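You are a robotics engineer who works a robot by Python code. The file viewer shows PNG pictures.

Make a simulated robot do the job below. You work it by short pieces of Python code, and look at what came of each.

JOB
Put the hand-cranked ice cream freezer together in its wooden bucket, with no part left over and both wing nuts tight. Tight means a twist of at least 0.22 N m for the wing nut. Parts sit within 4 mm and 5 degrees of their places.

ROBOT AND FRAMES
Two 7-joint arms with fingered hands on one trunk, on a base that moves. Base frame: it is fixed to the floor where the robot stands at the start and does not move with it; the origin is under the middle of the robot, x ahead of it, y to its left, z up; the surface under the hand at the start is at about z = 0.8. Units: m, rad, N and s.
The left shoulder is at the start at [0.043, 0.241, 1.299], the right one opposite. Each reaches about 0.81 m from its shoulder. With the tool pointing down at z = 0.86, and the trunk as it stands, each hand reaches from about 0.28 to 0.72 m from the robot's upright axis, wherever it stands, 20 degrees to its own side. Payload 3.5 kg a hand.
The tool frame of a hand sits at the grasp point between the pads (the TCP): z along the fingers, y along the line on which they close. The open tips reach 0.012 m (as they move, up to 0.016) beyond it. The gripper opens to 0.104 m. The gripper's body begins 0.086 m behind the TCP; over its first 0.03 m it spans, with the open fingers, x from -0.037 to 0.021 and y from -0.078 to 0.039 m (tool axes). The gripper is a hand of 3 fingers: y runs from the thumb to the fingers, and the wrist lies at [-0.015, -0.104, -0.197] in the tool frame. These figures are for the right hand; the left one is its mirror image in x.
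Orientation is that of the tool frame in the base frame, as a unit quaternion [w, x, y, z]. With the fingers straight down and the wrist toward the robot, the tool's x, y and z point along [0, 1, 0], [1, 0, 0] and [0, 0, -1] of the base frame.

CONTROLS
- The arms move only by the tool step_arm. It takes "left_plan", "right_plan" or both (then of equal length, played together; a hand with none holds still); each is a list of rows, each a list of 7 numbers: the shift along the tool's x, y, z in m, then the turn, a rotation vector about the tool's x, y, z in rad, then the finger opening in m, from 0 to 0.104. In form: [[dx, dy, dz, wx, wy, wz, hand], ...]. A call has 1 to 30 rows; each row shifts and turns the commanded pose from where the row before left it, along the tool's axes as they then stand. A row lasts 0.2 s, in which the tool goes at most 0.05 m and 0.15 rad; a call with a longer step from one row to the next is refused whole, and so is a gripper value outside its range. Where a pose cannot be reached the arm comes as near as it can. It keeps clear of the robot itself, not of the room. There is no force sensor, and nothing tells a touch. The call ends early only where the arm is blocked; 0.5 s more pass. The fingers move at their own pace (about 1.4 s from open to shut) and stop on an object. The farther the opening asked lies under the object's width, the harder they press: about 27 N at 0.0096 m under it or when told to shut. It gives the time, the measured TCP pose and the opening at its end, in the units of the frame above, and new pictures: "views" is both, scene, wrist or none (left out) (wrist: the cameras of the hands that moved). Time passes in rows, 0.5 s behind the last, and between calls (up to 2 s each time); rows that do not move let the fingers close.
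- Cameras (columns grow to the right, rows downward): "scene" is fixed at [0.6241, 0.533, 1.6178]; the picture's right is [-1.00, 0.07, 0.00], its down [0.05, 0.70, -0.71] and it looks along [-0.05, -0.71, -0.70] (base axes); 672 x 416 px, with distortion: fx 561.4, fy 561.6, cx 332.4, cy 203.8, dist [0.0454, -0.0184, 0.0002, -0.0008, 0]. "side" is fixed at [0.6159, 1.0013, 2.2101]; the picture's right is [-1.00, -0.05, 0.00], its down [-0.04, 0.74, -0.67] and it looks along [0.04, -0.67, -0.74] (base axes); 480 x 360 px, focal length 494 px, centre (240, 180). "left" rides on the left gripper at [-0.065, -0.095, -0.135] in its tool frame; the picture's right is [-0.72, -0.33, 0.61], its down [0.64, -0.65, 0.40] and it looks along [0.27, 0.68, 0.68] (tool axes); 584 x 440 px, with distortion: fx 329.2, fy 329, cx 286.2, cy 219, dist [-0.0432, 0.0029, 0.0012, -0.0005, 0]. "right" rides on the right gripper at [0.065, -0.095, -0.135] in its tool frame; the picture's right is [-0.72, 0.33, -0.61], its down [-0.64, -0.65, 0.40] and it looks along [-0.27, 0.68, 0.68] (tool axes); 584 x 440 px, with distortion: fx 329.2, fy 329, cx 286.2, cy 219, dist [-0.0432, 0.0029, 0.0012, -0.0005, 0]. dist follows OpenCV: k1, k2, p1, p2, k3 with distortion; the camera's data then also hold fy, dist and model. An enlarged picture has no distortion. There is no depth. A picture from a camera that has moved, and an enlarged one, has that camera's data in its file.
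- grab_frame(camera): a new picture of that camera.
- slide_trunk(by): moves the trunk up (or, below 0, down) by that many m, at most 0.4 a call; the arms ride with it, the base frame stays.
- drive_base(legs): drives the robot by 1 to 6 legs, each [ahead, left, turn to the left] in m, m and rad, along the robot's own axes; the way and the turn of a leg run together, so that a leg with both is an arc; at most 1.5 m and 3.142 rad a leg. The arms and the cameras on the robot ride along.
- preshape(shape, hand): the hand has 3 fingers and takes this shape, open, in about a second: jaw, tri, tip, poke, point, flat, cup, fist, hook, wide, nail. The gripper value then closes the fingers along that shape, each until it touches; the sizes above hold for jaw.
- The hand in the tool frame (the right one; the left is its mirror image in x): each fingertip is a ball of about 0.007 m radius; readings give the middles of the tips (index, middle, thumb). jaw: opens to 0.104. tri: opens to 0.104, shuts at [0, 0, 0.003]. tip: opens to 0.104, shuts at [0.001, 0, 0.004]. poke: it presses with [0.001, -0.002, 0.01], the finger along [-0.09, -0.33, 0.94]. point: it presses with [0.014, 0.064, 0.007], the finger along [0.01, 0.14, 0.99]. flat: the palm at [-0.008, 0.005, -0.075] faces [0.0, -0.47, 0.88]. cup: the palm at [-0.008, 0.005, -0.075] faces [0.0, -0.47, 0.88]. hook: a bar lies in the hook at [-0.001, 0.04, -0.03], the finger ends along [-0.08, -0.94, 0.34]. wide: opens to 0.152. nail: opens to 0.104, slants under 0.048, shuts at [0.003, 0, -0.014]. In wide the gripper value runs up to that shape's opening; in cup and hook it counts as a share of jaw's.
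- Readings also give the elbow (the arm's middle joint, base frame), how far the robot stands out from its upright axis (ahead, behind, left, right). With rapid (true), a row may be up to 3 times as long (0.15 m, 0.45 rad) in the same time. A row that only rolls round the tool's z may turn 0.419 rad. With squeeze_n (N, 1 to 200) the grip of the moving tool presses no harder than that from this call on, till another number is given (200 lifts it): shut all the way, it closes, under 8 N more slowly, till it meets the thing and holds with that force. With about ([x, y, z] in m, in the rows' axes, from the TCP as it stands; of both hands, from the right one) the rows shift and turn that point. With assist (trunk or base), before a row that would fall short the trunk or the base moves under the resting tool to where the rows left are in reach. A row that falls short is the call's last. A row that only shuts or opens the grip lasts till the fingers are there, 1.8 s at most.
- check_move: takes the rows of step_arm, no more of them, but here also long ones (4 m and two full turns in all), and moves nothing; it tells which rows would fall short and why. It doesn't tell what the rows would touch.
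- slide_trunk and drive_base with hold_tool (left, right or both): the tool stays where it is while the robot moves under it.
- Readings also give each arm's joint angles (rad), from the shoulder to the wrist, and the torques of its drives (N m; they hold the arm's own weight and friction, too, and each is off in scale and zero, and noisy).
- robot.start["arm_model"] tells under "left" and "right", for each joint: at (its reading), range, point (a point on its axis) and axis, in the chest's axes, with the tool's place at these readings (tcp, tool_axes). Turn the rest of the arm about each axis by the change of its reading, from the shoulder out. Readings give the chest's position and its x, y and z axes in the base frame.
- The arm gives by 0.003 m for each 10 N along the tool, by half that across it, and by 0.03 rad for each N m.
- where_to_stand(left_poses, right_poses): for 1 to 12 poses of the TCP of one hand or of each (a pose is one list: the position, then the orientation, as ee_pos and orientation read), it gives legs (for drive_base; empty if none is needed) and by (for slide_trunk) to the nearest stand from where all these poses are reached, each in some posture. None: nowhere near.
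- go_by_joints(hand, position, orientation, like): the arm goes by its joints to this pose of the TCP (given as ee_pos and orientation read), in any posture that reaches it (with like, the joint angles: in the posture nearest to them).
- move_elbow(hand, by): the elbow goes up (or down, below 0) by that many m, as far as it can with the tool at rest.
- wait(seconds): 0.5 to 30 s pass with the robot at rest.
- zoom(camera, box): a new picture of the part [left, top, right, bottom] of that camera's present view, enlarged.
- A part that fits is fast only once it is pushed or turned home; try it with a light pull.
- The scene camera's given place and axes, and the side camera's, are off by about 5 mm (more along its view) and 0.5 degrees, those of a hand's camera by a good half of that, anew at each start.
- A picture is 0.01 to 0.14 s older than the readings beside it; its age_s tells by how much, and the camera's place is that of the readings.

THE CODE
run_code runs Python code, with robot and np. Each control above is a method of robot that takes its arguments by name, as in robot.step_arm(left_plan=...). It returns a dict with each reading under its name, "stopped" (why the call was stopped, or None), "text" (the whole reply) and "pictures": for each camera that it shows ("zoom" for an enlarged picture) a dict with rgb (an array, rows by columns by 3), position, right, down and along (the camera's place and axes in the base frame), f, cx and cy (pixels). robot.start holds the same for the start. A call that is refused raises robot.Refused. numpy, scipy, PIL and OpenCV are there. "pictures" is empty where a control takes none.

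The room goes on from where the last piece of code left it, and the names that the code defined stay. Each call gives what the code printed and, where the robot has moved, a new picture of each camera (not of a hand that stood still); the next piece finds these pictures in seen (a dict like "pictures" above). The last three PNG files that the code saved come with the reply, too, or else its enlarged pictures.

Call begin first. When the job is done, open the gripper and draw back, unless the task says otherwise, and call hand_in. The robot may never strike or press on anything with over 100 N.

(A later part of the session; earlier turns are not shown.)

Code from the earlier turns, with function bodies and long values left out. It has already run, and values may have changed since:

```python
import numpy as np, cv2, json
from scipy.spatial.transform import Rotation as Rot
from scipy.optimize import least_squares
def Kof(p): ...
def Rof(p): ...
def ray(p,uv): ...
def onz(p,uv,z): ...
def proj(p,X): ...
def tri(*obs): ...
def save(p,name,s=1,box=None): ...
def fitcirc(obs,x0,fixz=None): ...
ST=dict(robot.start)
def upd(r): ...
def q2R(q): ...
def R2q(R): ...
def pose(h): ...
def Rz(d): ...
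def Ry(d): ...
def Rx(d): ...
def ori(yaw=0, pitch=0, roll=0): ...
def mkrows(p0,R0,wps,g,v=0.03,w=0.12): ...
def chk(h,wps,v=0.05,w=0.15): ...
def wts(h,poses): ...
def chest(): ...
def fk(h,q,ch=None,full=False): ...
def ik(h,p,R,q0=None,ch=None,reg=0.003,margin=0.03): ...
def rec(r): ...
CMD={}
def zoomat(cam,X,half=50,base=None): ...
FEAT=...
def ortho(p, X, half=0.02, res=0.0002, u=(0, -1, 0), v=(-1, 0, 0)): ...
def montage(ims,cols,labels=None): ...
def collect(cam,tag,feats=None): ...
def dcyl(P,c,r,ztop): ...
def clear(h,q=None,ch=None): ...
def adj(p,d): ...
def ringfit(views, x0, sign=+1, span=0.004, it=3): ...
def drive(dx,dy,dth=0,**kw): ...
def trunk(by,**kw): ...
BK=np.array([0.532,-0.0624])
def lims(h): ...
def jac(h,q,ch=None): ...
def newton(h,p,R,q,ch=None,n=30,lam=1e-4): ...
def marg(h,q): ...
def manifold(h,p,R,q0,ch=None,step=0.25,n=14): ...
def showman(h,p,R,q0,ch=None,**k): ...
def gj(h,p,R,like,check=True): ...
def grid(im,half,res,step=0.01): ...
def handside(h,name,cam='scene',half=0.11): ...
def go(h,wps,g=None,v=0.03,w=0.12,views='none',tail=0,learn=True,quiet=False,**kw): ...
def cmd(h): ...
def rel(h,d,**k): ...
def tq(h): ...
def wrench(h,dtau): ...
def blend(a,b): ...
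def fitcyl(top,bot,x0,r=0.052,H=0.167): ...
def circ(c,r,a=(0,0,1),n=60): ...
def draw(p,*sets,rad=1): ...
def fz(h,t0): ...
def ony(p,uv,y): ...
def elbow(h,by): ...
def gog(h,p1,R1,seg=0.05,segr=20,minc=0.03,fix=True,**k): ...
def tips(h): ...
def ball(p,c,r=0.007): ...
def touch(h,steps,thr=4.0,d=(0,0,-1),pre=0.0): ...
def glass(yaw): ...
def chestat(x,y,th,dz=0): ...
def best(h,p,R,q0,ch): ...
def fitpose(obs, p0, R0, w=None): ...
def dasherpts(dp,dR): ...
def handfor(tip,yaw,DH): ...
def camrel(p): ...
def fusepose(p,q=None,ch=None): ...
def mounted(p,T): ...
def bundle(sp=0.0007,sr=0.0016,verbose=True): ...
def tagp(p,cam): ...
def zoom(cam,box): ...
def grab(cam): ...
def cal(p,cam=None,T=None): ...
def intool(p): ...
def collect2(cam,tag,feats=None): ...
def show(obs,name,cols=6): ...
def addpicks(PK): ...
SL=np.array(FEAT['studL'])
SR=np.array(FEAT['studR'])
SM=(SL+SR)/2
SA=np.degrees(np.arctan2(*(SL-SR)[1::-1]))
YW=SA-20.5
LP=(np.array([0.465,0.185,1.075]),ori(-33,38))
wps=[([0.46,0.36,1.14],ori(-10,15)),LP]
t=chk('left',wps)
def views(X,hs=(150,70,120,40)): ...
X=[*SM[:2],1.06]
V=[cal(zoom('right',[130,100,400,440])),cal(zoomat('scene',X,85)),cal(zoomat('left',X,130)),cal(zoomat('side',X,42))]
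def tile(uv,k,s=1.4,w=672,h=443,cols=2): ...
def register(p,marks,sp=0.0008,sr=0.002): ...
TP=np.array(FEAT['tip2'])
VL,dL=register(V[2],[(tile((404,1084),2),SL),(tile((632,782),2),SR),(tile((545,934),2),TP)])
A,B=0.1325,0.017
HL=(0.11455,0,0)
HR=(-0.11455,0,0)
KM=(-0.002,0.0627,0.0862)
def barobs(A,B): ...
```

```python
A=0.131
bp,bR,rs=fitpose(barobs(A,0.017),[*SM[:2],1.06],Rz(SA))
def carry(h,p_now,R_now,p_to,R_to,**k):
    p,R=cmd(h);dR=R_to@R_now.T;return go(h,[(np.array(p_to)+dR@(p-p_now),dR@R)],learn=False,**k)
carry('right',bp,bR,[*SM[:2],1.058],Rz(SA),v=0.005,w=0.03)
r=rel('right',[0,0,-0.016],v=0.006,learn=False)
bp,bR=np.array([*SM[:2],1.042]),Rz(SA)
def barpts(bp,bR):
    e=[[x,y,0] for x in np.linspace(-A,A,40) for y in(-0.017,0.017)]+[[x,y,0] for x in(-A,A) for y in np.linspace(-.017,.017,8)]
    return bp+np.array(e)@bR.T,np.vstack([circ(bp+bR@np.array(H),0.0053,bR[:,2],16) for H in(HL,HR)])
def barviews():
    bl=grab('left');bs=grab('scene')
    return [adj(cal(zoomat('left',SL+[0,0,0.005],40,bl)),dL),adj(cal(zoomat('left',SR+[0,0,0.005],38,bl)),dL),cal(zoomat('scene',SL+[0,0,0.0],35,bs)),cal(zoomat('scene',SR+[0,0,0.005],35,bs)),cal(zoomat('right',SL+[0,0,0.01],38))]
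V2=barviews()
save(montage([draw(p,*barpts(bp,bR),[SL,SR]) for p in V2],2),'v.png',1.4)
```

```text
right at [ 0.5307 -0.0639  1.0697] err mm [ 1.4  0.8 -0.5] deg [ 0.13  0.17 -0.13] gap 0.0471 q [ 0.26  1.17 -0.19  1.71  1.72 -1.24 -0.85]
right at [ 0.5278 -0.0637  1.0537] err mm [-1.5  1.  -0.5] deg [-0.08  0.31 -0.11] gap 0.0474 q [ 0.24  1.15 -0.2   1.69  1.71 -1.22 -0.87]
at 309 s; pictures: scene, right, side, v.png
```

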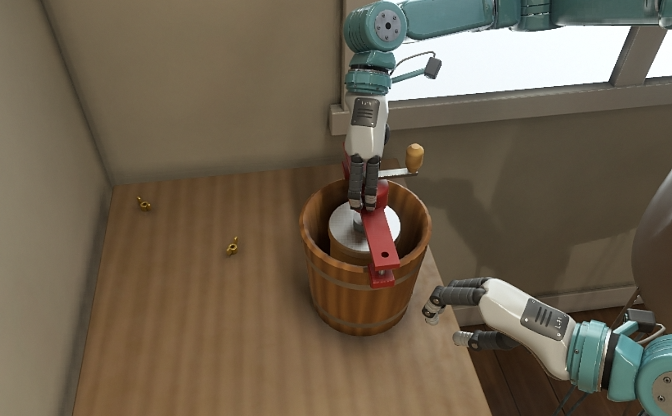

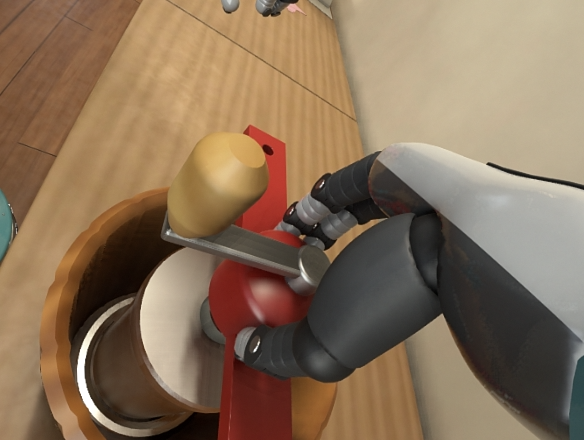

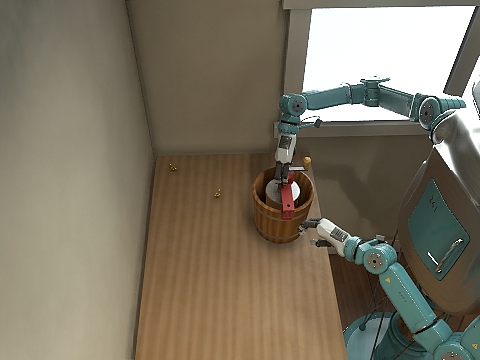

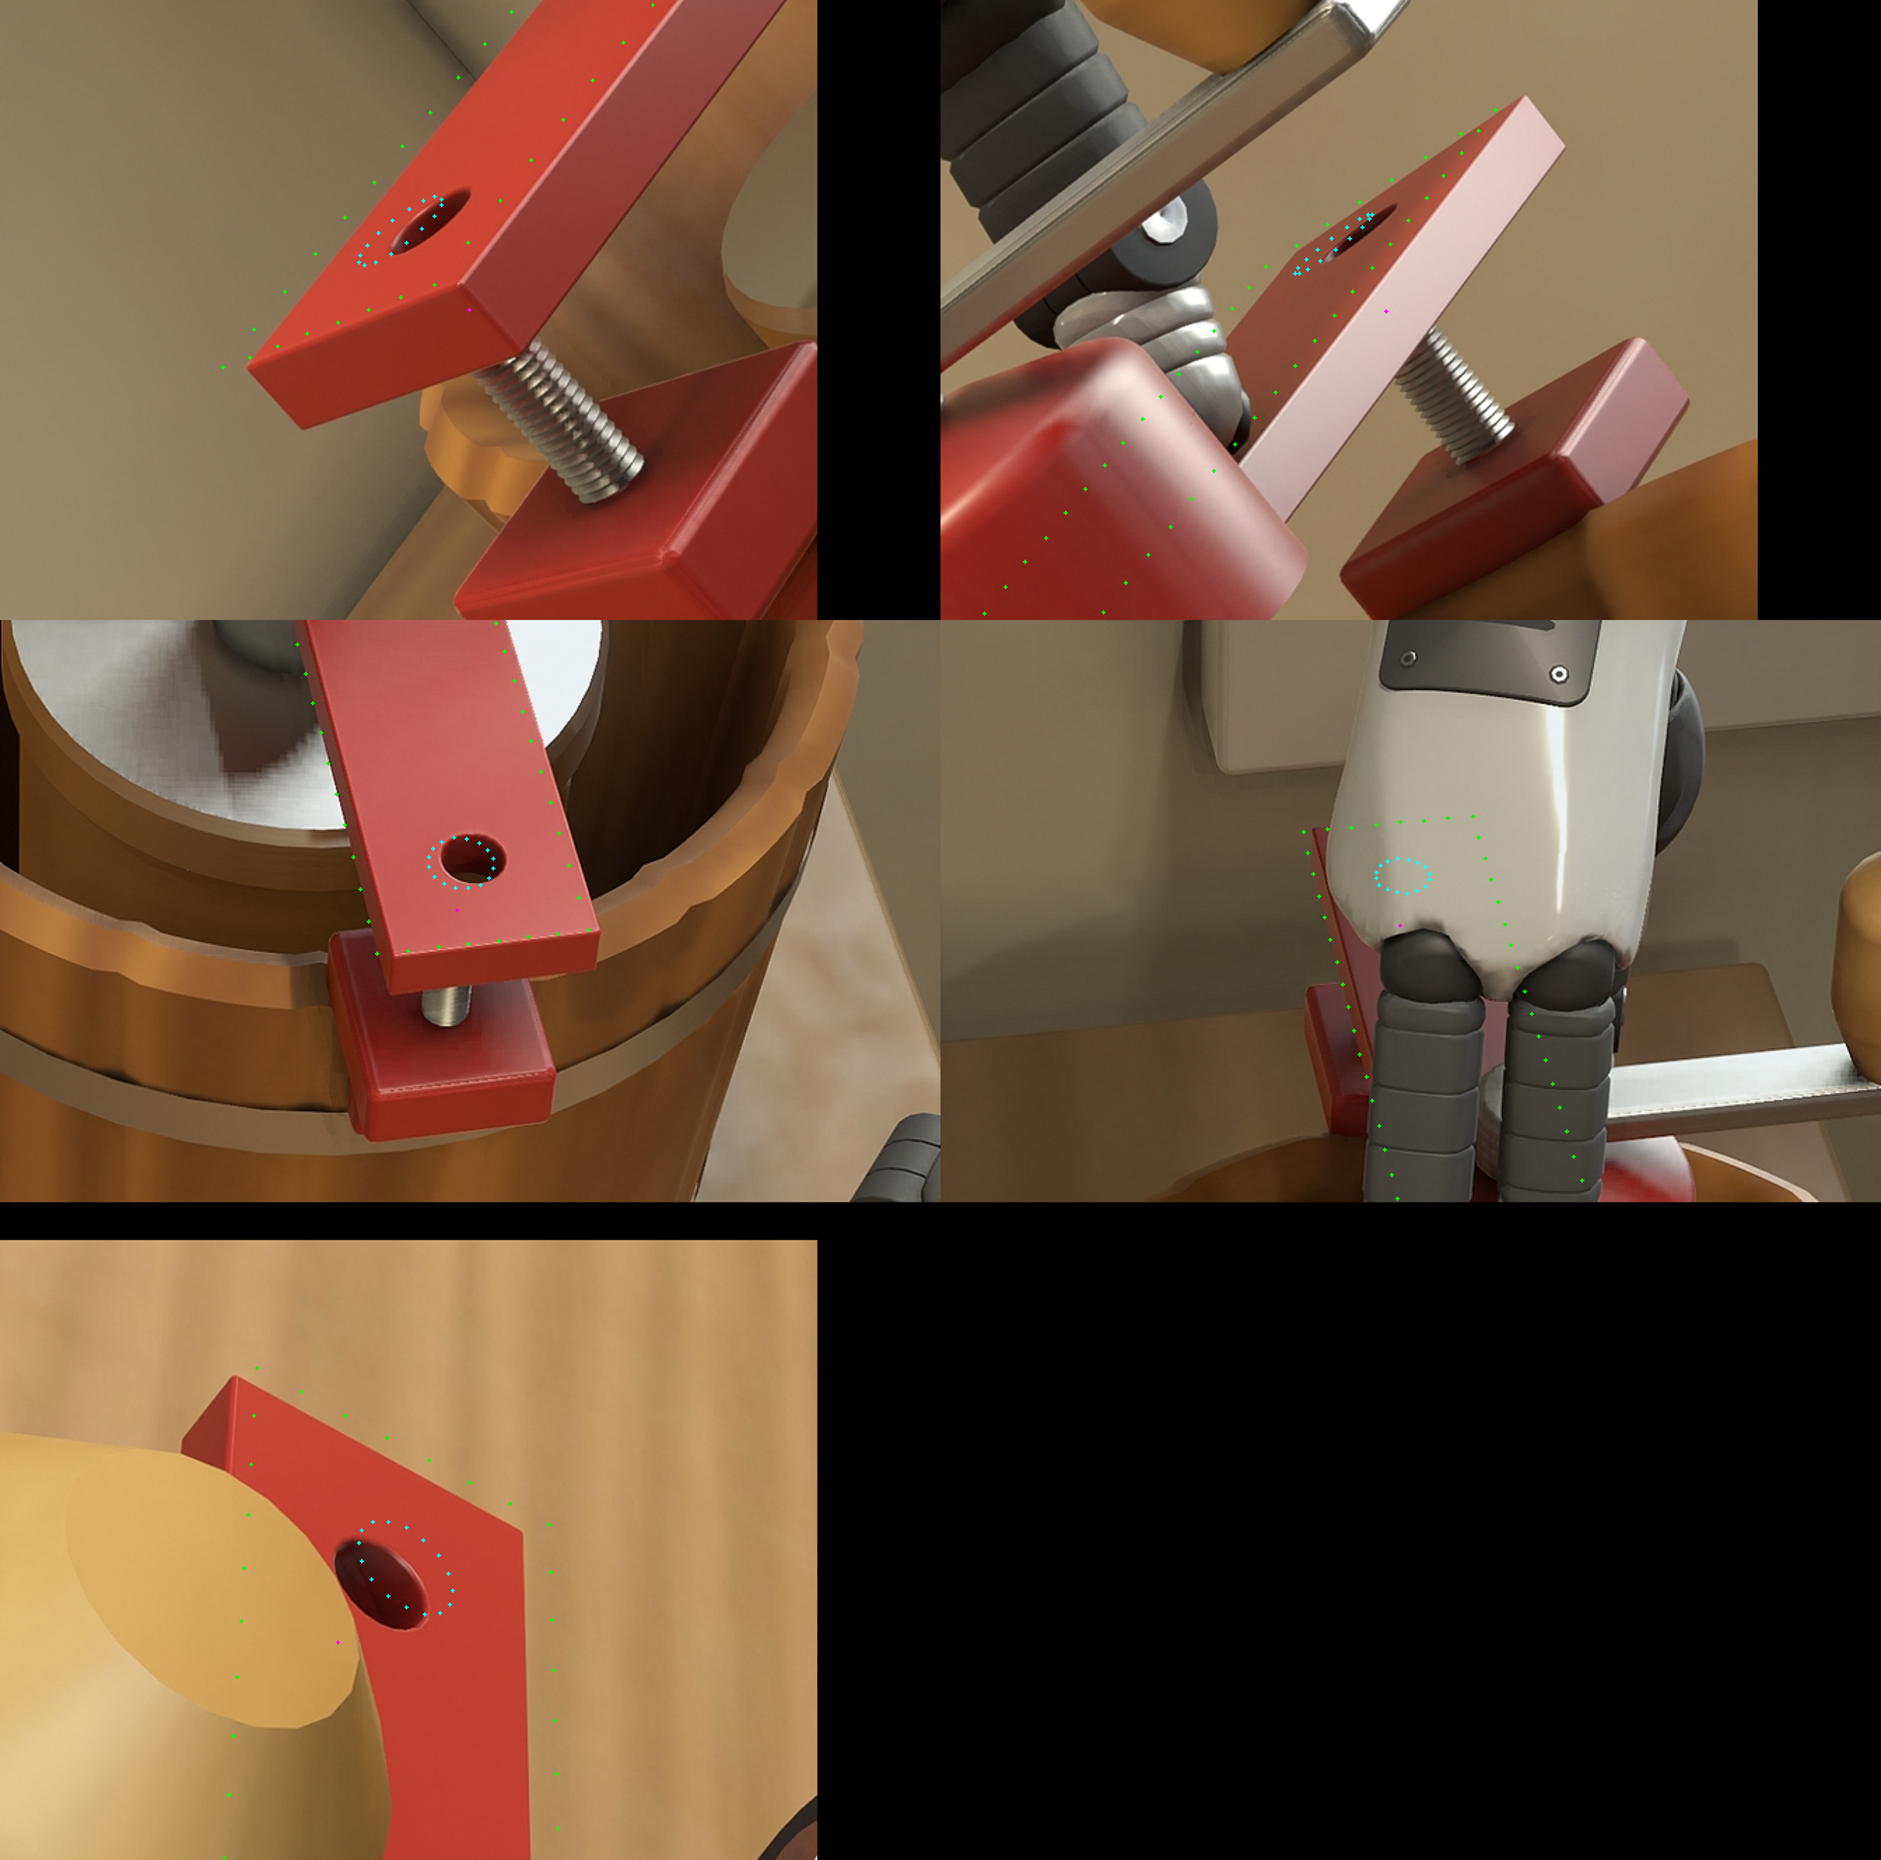

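```python
def withpose(p,q):
    p=dict(p)
    for k in('position','right','down','along'): p[k]=q[k]
    return p
print('left cam shift mm',(V2[0]['position']-VL['position'])*1000,Rot.from_matrix(Rof(VL).T@Rof(V2[0])).as_rotvec()*1000)
W=[withpose(V2[0],VL),withpose(V2[1],VL)]+V2[2:]
# stud bases: where the picked ray passes the stud's axis
for p,uv,S in((W[0],tile((612,480),0),SL),(W[1],tile((1487,445),1),SR),(W[2],tile((445,1008),2),SL)):
    o,v=ray(p,uv);s=((S-o)[:2]@v[:2])/(v[:2]@v[:2]);Q=o+v*s;print('base',Q,(Q-S)[:2]*1000)
obs=[(W[0],tile((431,221),0),HL),(W[0],tile((248,367),0),(A,-B,0)),(W[0],tile((461,284),0),(A,B,0)),(W[1],tile((1361,232),1),HR),(W[1],tile((1526,95),1),(-A,B,0)),(W[1],tile((1294,253),1),(-A,-B,0)),
(W[2],tile((473,858),2),HL),(W[2],tile((393,956),2),(A,-B,0)),(W[2],tile((600,931),2),(A,B,0)),(W[3],tile((1313,828),3),(-A,-B,0)),(W[4],tile((381,1585),4),HL),(W[4],tile((235,1375),4),(A,B,0)),(W[4],tile((523,1532),4),(A,-B,0))]
bp,bR,rs=fitpose(obs,bp,bR);print(bp,(bp-SM)*1000,Rot.from_matrix(Rz(SA).T@bR).as_rotvec()*57.3,rs*1000)
print('L',(bp+bR@HL-SL)*1000,'R',(bp+bR@HR-SR)*1000)
```

```text
left cam shift mm [-0.1488 -0.3379 -0.6151] [-2.9103  0.6214 -2.8597]
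base [0.5215 0.053  1.0061] [0.4826 0.6447]
base [ 0.5411 -0.1758  1.0048] [0.2005 0.1227]
base [0.5211 0.0523 1.0047] [ 0.0805 -0.0169]
[ 0.5285 -0.0633  1.0413] [-2.4711 -1.51   11.4798] [ 0.1918  0.1199 -0.2297] [1.  0.6 0.7 0.1 0.4 0.5 0.3 1.2 0.8 0.9 1.  0.3 0.3]
L [-2.0125 -1.4871 10.8713] R [-2.9296 -1.5328 12.0883]
at 309 s; pictures: none, as the robot has not moved
```

```python
carry('right',bp,bR,[*SM[:2],1.0405],Rz(SA),v=0.004,w=0.03)
bp,bR=np.array([*SM[:2],1.0405]),Rz(SA)
V2=barviews();W=[withpose(V2[0],VL),withpose(V2[1],VL)]+V2[2:]
save(montage([draw(p,*barpts(bp,bR),[SL,SR]) for p in W[:4]],2),'v.png',1.4)
```

```text
right at [ 0.532  -0.0625  1.0531] err mm [ 0.2  0.7 -0.3] deg [-0.29 -0.08  0.1 ] gap 0.0469 q [ 0.26  1.14 -0.21  1.68  1.7  -1.22 -0.89]
at 310 s; pictures: scene, side, v.png
```

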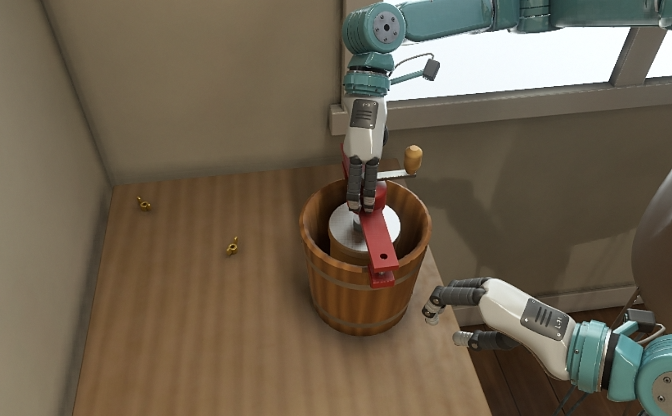

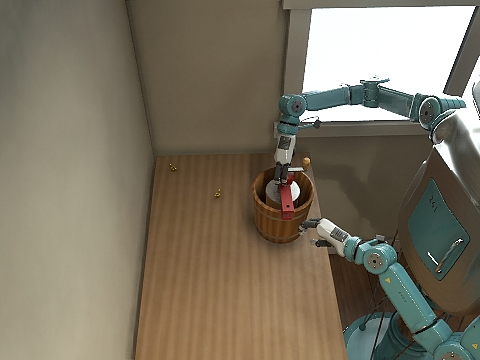

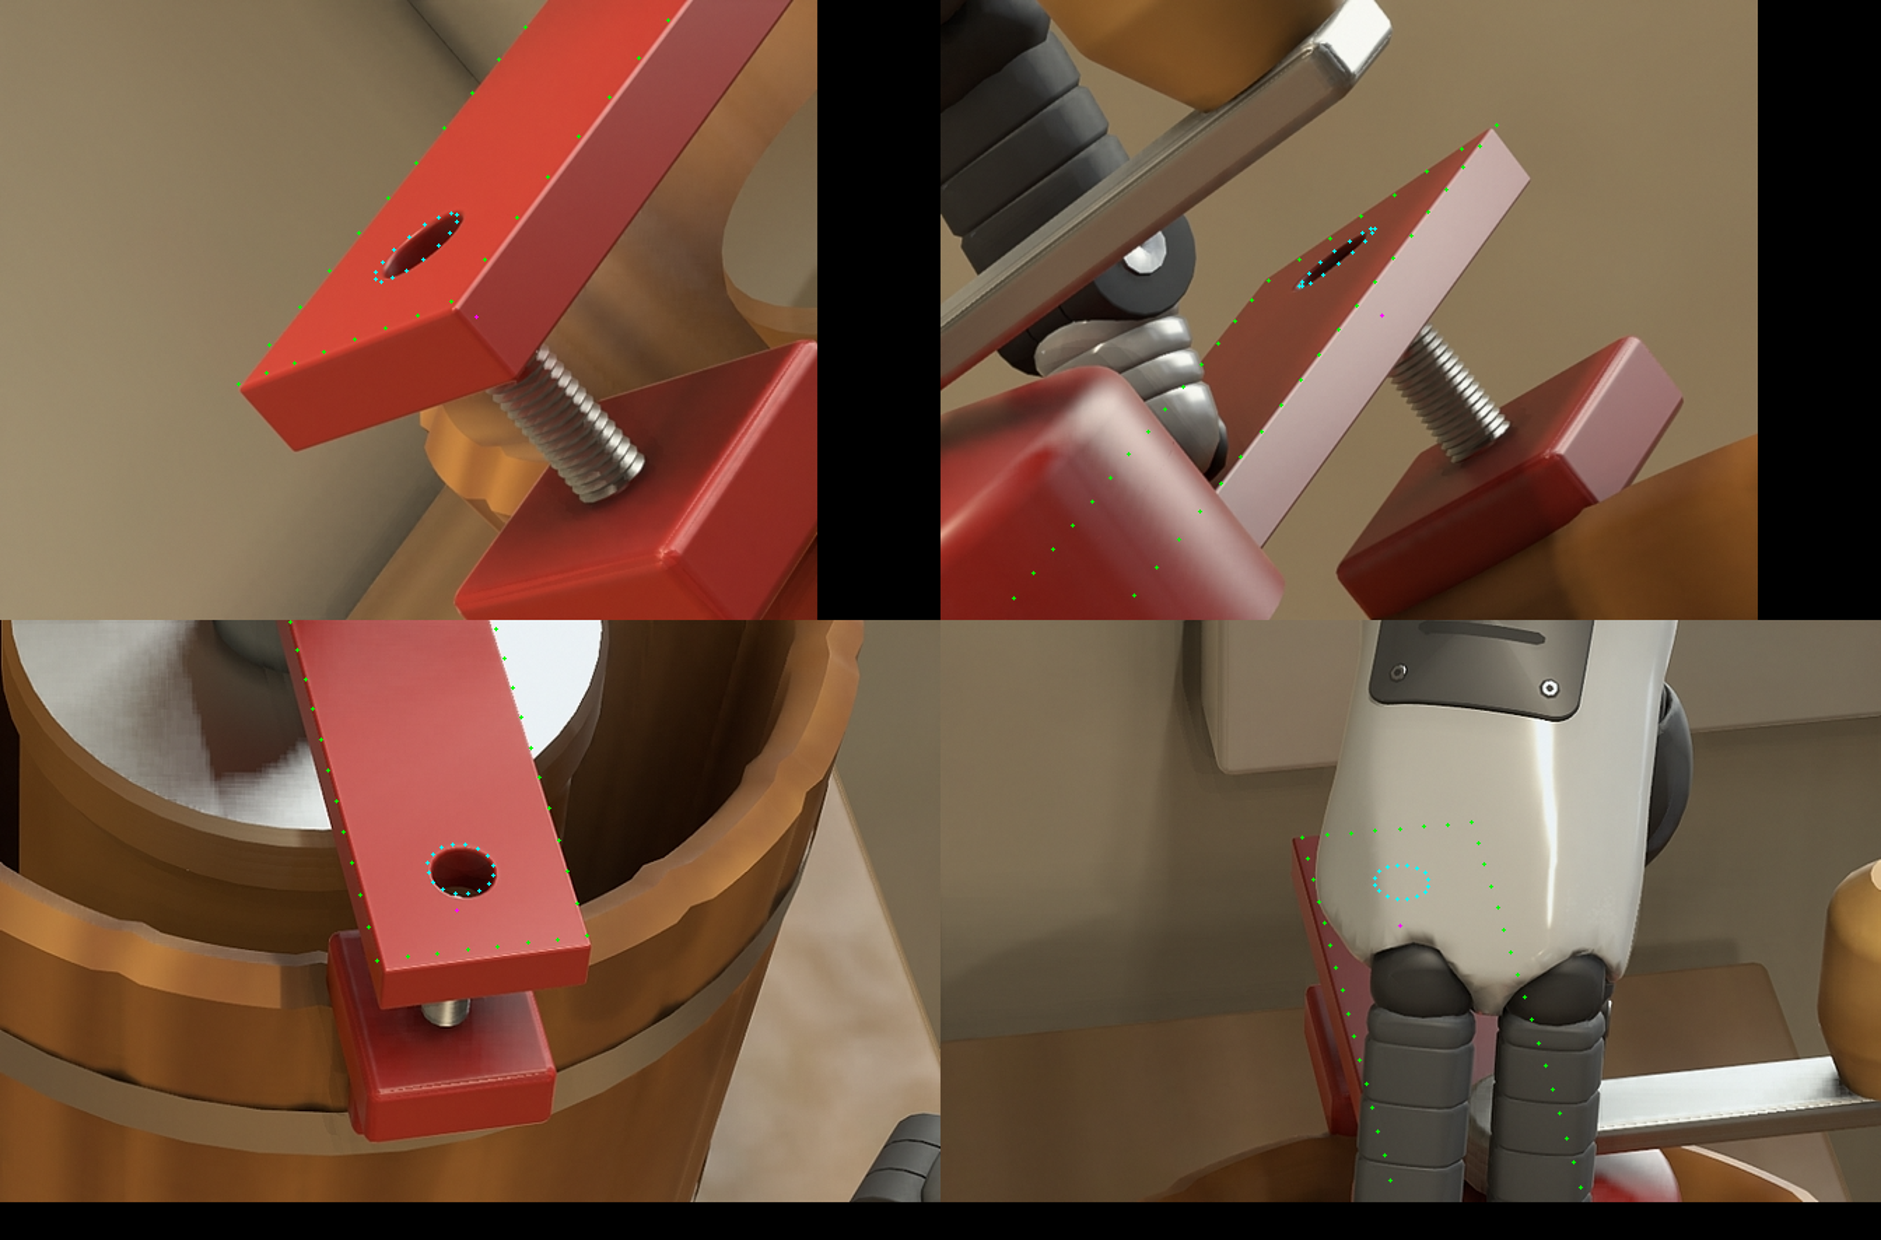

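```python
hit=touch('right',[0.002,0.002,0.003,0.003,0.003],4.0)
V2=barviews();W=[withpose(V2[0],VL),withpose(V2[1],VL)]+V2[2:]
save(montage([p['rgb'] for p in W[:3]],3),'v.png',0.9)
```

```text
[ 0.5318 -0.0632  1.0514] [ 0.531  -0.0631  1.0511] [0.7 0.1 0.2] 0.0471
[ 0.5318 -0.0632  1.0494] [ 0.5318 -0.0634  1.0507] [-0.2 -0.4  0.6] 0.0471
[ 0.5318 -0.0632  1.0464] [ 0.5314 -0.0627  1.0465] [ 1.1  0.8 -0.5] 0.0471
[ 0.5318 -0.0632  1.0434] [ 0.5319 -0.0639  1.0438] [-0.5 -0.4  0.3] 0.0471
[ 0.5318 -0.0632  1.0404] [ 0.5309 -0.0631  1.04  ] [ 0.2  0.3 -0.3] 0.0471
at 313 s; pictures: scene, right, side, v.png
```

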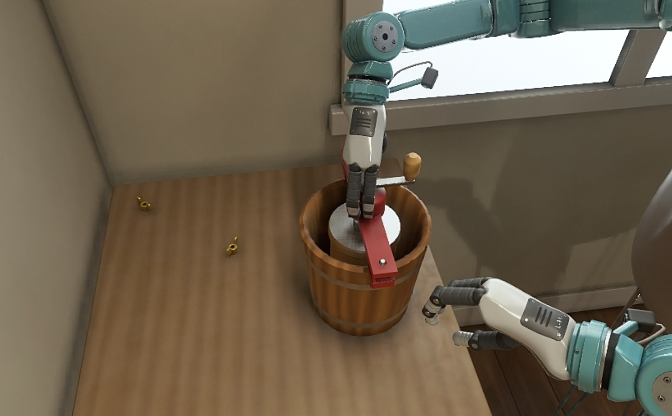

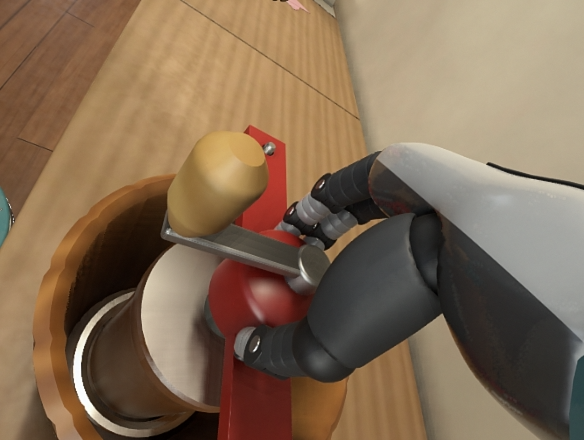

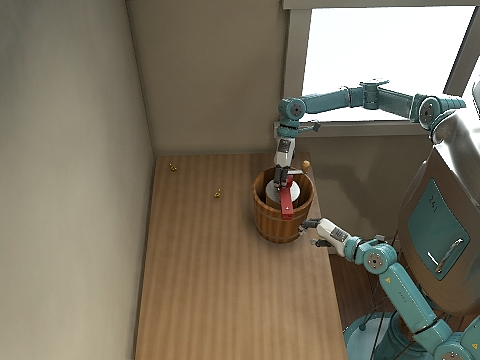

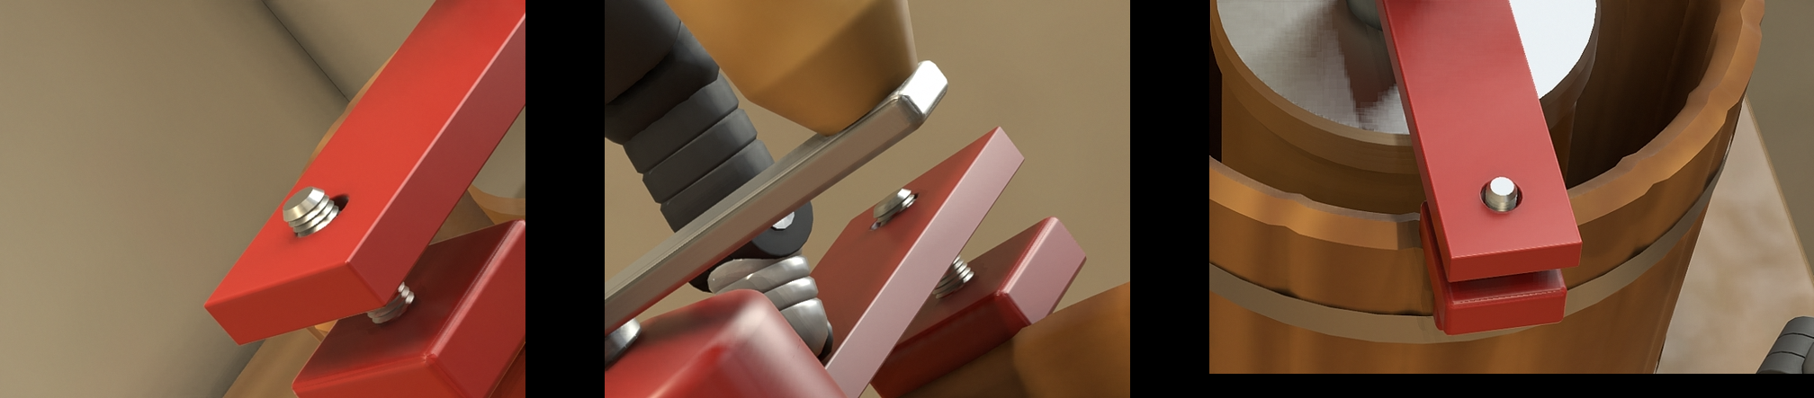

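```python
hit=touch('right',[0.002]*9,6.0)
V2=barviews();W=[withpose(V2[0],VL),withpose(V2[1],VL)]+V2[2:]
save(montage([p['rgb'] for p in W[:3]]+[zoomat('left',[*SM[:2],1.01],70)['rgb']],2),'v.png',1.2)
```

```text
[ 0.5318 -0.0632  1.0384] [ 0.5307 -0.0637  1.0372] [ 0.4 -0.1  1.1] 0.0471
[ 0.5318 -0.0632  1.0364] [ 0.5322 -0.0642  1.0361] [-0.4 -0.4  0.1] 0.0471
[ 0.5318 -0.0632  1.0344] [ 0.5333 -0.0627  1.0341] [0.6 0.7 0.4] 0.047
[ 0.5318 -0.0632  1.0324] [ 0.5315 -0.0643  1.0321] [-0.1  0.2  0.9] 0.047
[ 0.5318 -0.0632  1.0304] [ 0.5321 -0.0631  1.0294] [ 2.9  3.4 -1.6] 0.047
[ 0.5318 -0.0632  1.0284] [ 0.5299 -0.0634  1.0279] [1.5 1.2 0.1] 0.047
[ 0.5318 -0.0632  1.0264] [ 0.5314 -0.0652  1.0276] [-0.2 -0.3  2.7] 0.047
[ 0.5318 -0.0632  1.0244] [ 0.5315 -0.0651  1.0275] [-0.6 -0.8  5.5] 0.0467
[ 0.5318 -0.0632  1.0224] [ 0.5316 -0.0651  1.0273] [ 0.  -0.9  8.7] 0.0467
at 317 s; pictures: scene, right, side, v.png
```

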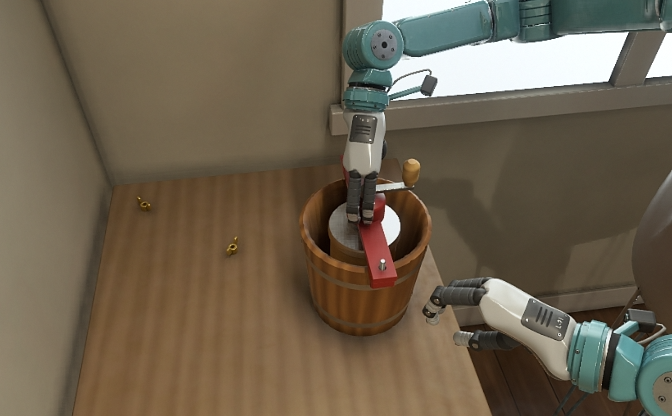

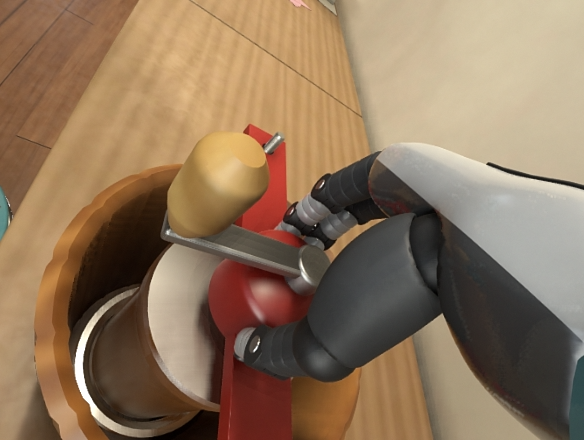

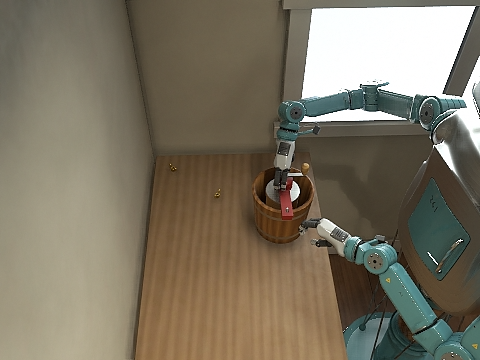

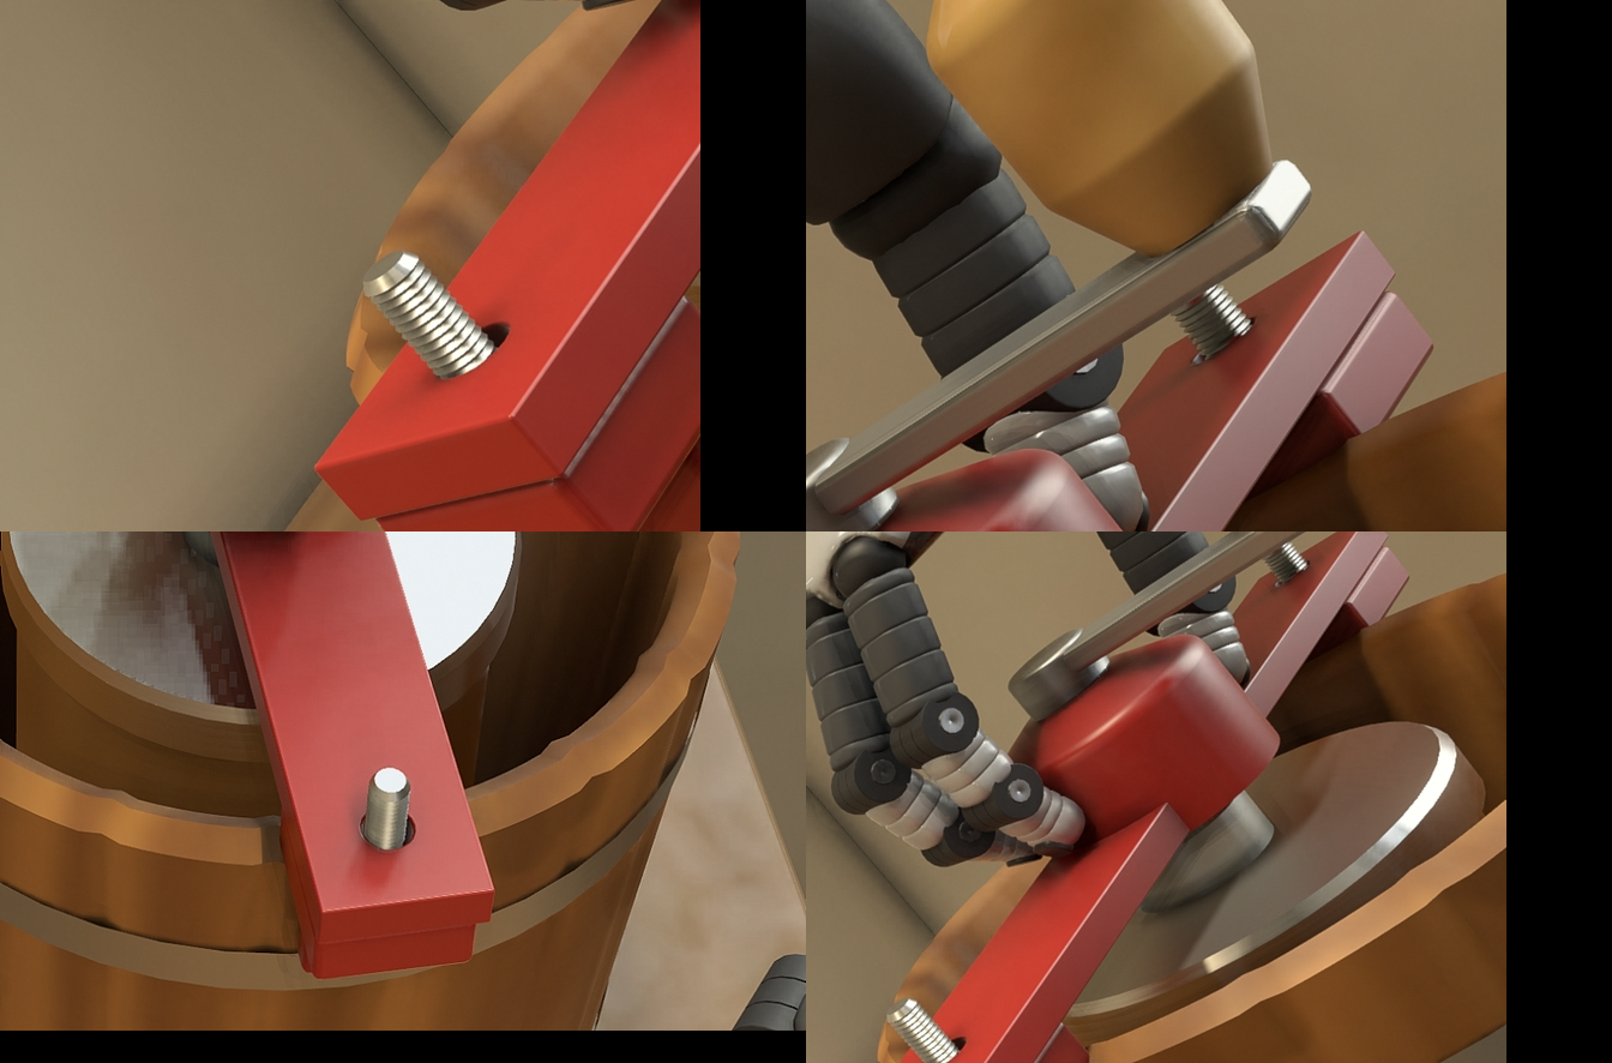

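```python
r=rel('right',[0,0,0.0045],v=0.003,learn=False)
r=go('right',[],g=0.08,tail=2,learn=False)
r=rel('right',[0,0,0.06],v=0.012,learn=False)
r=rel('right',[0.02,0,0.07],v=0.025,learn=False)
V2=barviews();W=[withpose(V2[0],VL),withpose(V2[1],VL)]+V2[2:]
bp,bR=np.array([*SM[:2],1.0135]),Rz(SA)
save(montage([draw(p,*barpts(bp,bR),[SL,SR]) for p in W[:4]],2),'v.png',1.2)
CMD['right']=None
ok=gog('right',[0.68,-0.13,1.15],ori(30),seg=0.07,segr=20)
```

```text
right at [ 0.5316 -0.065   1.0275] err mm [-0.2 -1.8  0.6] deg [-0.05 -0.01  0.21] gap 0.0466 q [ 0.24  1.1  -0.23  1.64  1.67 -1.2  -0.93]
right at [ 0.5324 -0.0631  1.0261] err mm [ 0.6  0.1 -0.8] deg [-0.05 -0.01  0.21] gap 0.0811 q [ 0.24  1.1  -0.23  1.64  1.67 -1.19 -0.94]
right at [ 0.5332 -0.065   1.085 ] err mm [ 1.4 -1.8 -1.9] deg [-0.07 -0.12 -0.02] gap 0.0802 q [ 0.3   1.17 -0.19  1.71  1.72 -1.27 -0.84]
right at [ 0.5533 -0.0634  1.1566] err mm [ 1.5 -0.2 -0.3] deg [-0.16  0.01  0.1 ] gap 0.0802 q [ 0.58  1.14 -0.24  1.65  1.73 -1.46 -0.75]
right at [ 0.6783 -0.1285  1.1495] err mm [-1.7  1.5 -0.5] deg [ 0.2  -0.11 -0.  ] gap 0.0802 q [ 0.83  1.03 -0.38  1.34  1.24 -1.3  -0.27]
{'bucket': (0.197, 'hand'), 'wallR': (0.154, 'elbow'), 'wallB': (0.299, 'hand'), 'table': (0.384, 'elbow')} elbow [0.3309, -0.2346, 1.2635]
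at 326 s; pictures: scene, right, side, v.png
```

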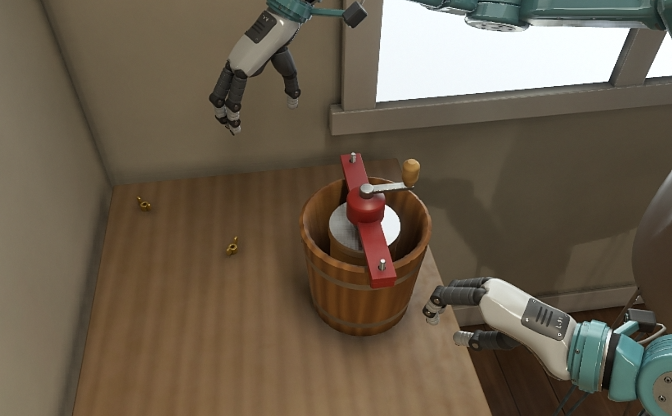

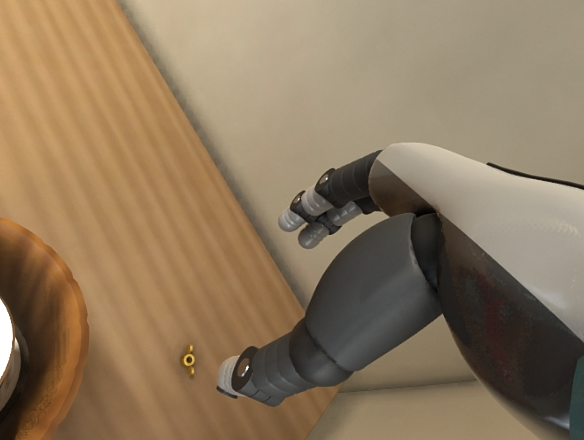

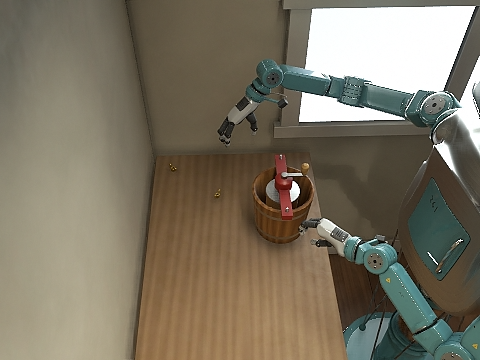

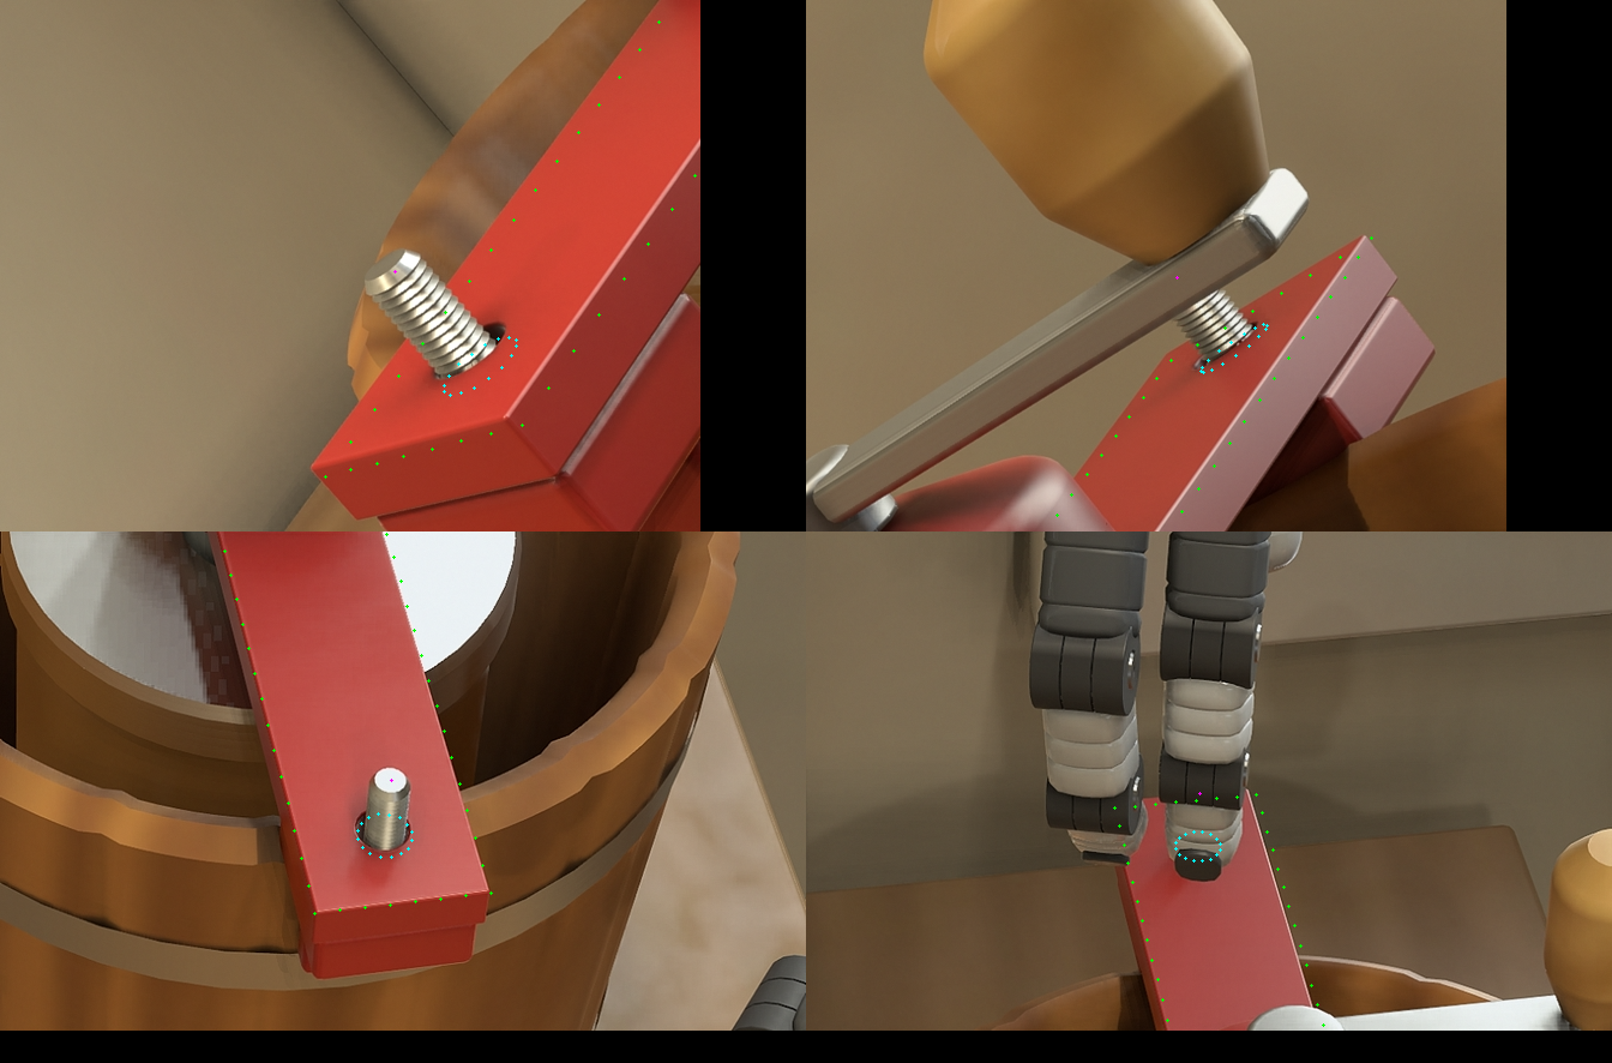

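```python
KNOB=np.array([0.468,-0.069])
def clear(h,q=None,ch=None):
    q=ST[h+'_joint angles'] if q is None else q
    P,R,pts,axs=fk(h,q,ch,True);s=np.linspace(0,1,15)[:,None]
    sg=1 if h=='right' else -1
    cam=P+R@np.array([0.065*sg,-0.095,-0.135]);palm=P+R@np.array([0,-0.02,-0.10])
    segs={'upper':(pts[1],pts[3],0.065),'elbow':(pts[3],pts[3],0.078),'fore':(pts[3],pts[5],0.055),'wrist':(pts[5],pts[5],0.06),'hand':(pts[5],palm,0.045),'cam':(cam,cam,0.025)}
    best={}
    for k,(a,b,rad) in segs.items():
        X=a+(b-a)*s
        d={'bucket':min(dcyl(X,BK,0.106,0.995).min(),dcyl(X,SR[:2],0.024,1.04).min(),dcyl(X,SL[:2],0.024,1.04).min(),dcyl(X,BK,0.03,1.058).min(),dcyl(X,KNOB,0.015,1.103).min()),
           'wallR':(X[:,1]-(-0.495+0.08*X[:,0])).min(),'wallB':((0.993-0.088*X[:,1])-X[:,0]).min(),'table':np.where(X[:,0]>0.3,X[:,2]-0.8,1).min()}
        for o,v in d.items():
            if o not in best or v-rad<best[o][0]: best[o]=(round(float(v-rad),3),k)
    return best
r=go('left',[([0.46,0.36,1.16],ori(-10,10))],v=0.045,w=0.14)
r=rec(robot.preshape(shape='tri',hand='right'));r=go('right',[],g=0.05,tail=1,learn=False,quiet=True)
N1=np.array(FEAT['nut1']);N2=np.array(FEAT['nut2'])
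ch=chestat(0.10,0.14,25,-0.06)
showman('right',[*N1[:2],0.814],ori(15),[0.5,1.1,-0.6,1.0,1.3,-0.6,0],ch,step=0.4,n=4)
drive(0.06,-0.06,10,hold_tool='right');print(ST['right_joint angles'],clear('right'))
```

```text
left at [0.4584 0.3612 1.1574] err mm [-1.6  1.2 -2.6] deg [-0.11 -0.25 -0.19] gap 0.0262 q [ 0.81  0.38 -0.78  2.2   0.47 -1.65  0.65]
[ 0.39  0.47  0.48  0.94  0.58 -0.92 -0.61] (0.87, 2) elb [ 0.4  -0.15  1.06] wall 0.164 bucket (-0.061, 'fore')
[ 0.33  0.6   0.21  0.94  0.76 -0.83 -0.45] (0.91, 4) elb [ 0.4  -0.19  1.08] wall 0.164 bucket (-0.05, 'fore')
[ 0.32  0.74 -0.06  0.94  0.94 -0.72 -0.31] (0.91, 4) elb [ 0.4  -0.21  1.09] wall 0.164 bucket (-0.036, 'fore')
[ 0.36  0.86 -0.35  0.94  1.11 -0.6  -0.2 ] (0.91, 4) elb [ 0.41 -0.23  1.12] wall 0.153 bucket (-0.024, 'fore')
[ 0.45  0.96 -0.66  0.94  1.26 -0.49 -0.11] (0.91, 4) elb [ 0.42 -0.24  1.14] wall 0.141 bucket (-0.014, 'fore')
[ 0.58  1.03 -0.98  0.94  1.41 -0.38 -0.05] (0.91, 4) elb [ 0.43 -0.25  1.16] wall 0.136 bucket (-0.006, 'fore')
[ 0.74  1.07 -1.29  0.94  1.56 -0.29 -0.03] (0.91, 4) elb [ 0.44 -0.25  1.18] wall 0.135 bucket (-0.0, 'fore')
[ 0.9   1.08 -1.59  0.94  1.74 -0.21 -0.05] (0.91, 4) elb [ 0.45 -0.24  1.19] wall 0.138 bucket (0.004, 'fore')
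[ 1.03  1.07 -1.83  0.94  1.98 -0.14 -0.16] (0.74, 3) elb [ 0.46 -0.24  1.2 ] wall 0.143 bucket (0.007, 'fore')
base [0.1022, 0.1392, 0.431] R [0.6783, -0.1293, 1.1486] L [0.4845, 0.3685, 1.1576] {'bucket': (0.179, 'cam'), 'wallR': (0.057, 'elbow'), 'wallB': (0.299, 'hand'), 'table': (0.404, 'hand')}
[0.229, 1.841, -0.461, 1.895, 1.627, -0.604, 0.19] {'bucket': (0.179, 'cam'), 'wallR': (0.057, 'elbow'), 'wallB': (0.299, 'hand'), 'table': (0.404, 'hand')}
at 335 s; pictures: scene, right, left, side
```

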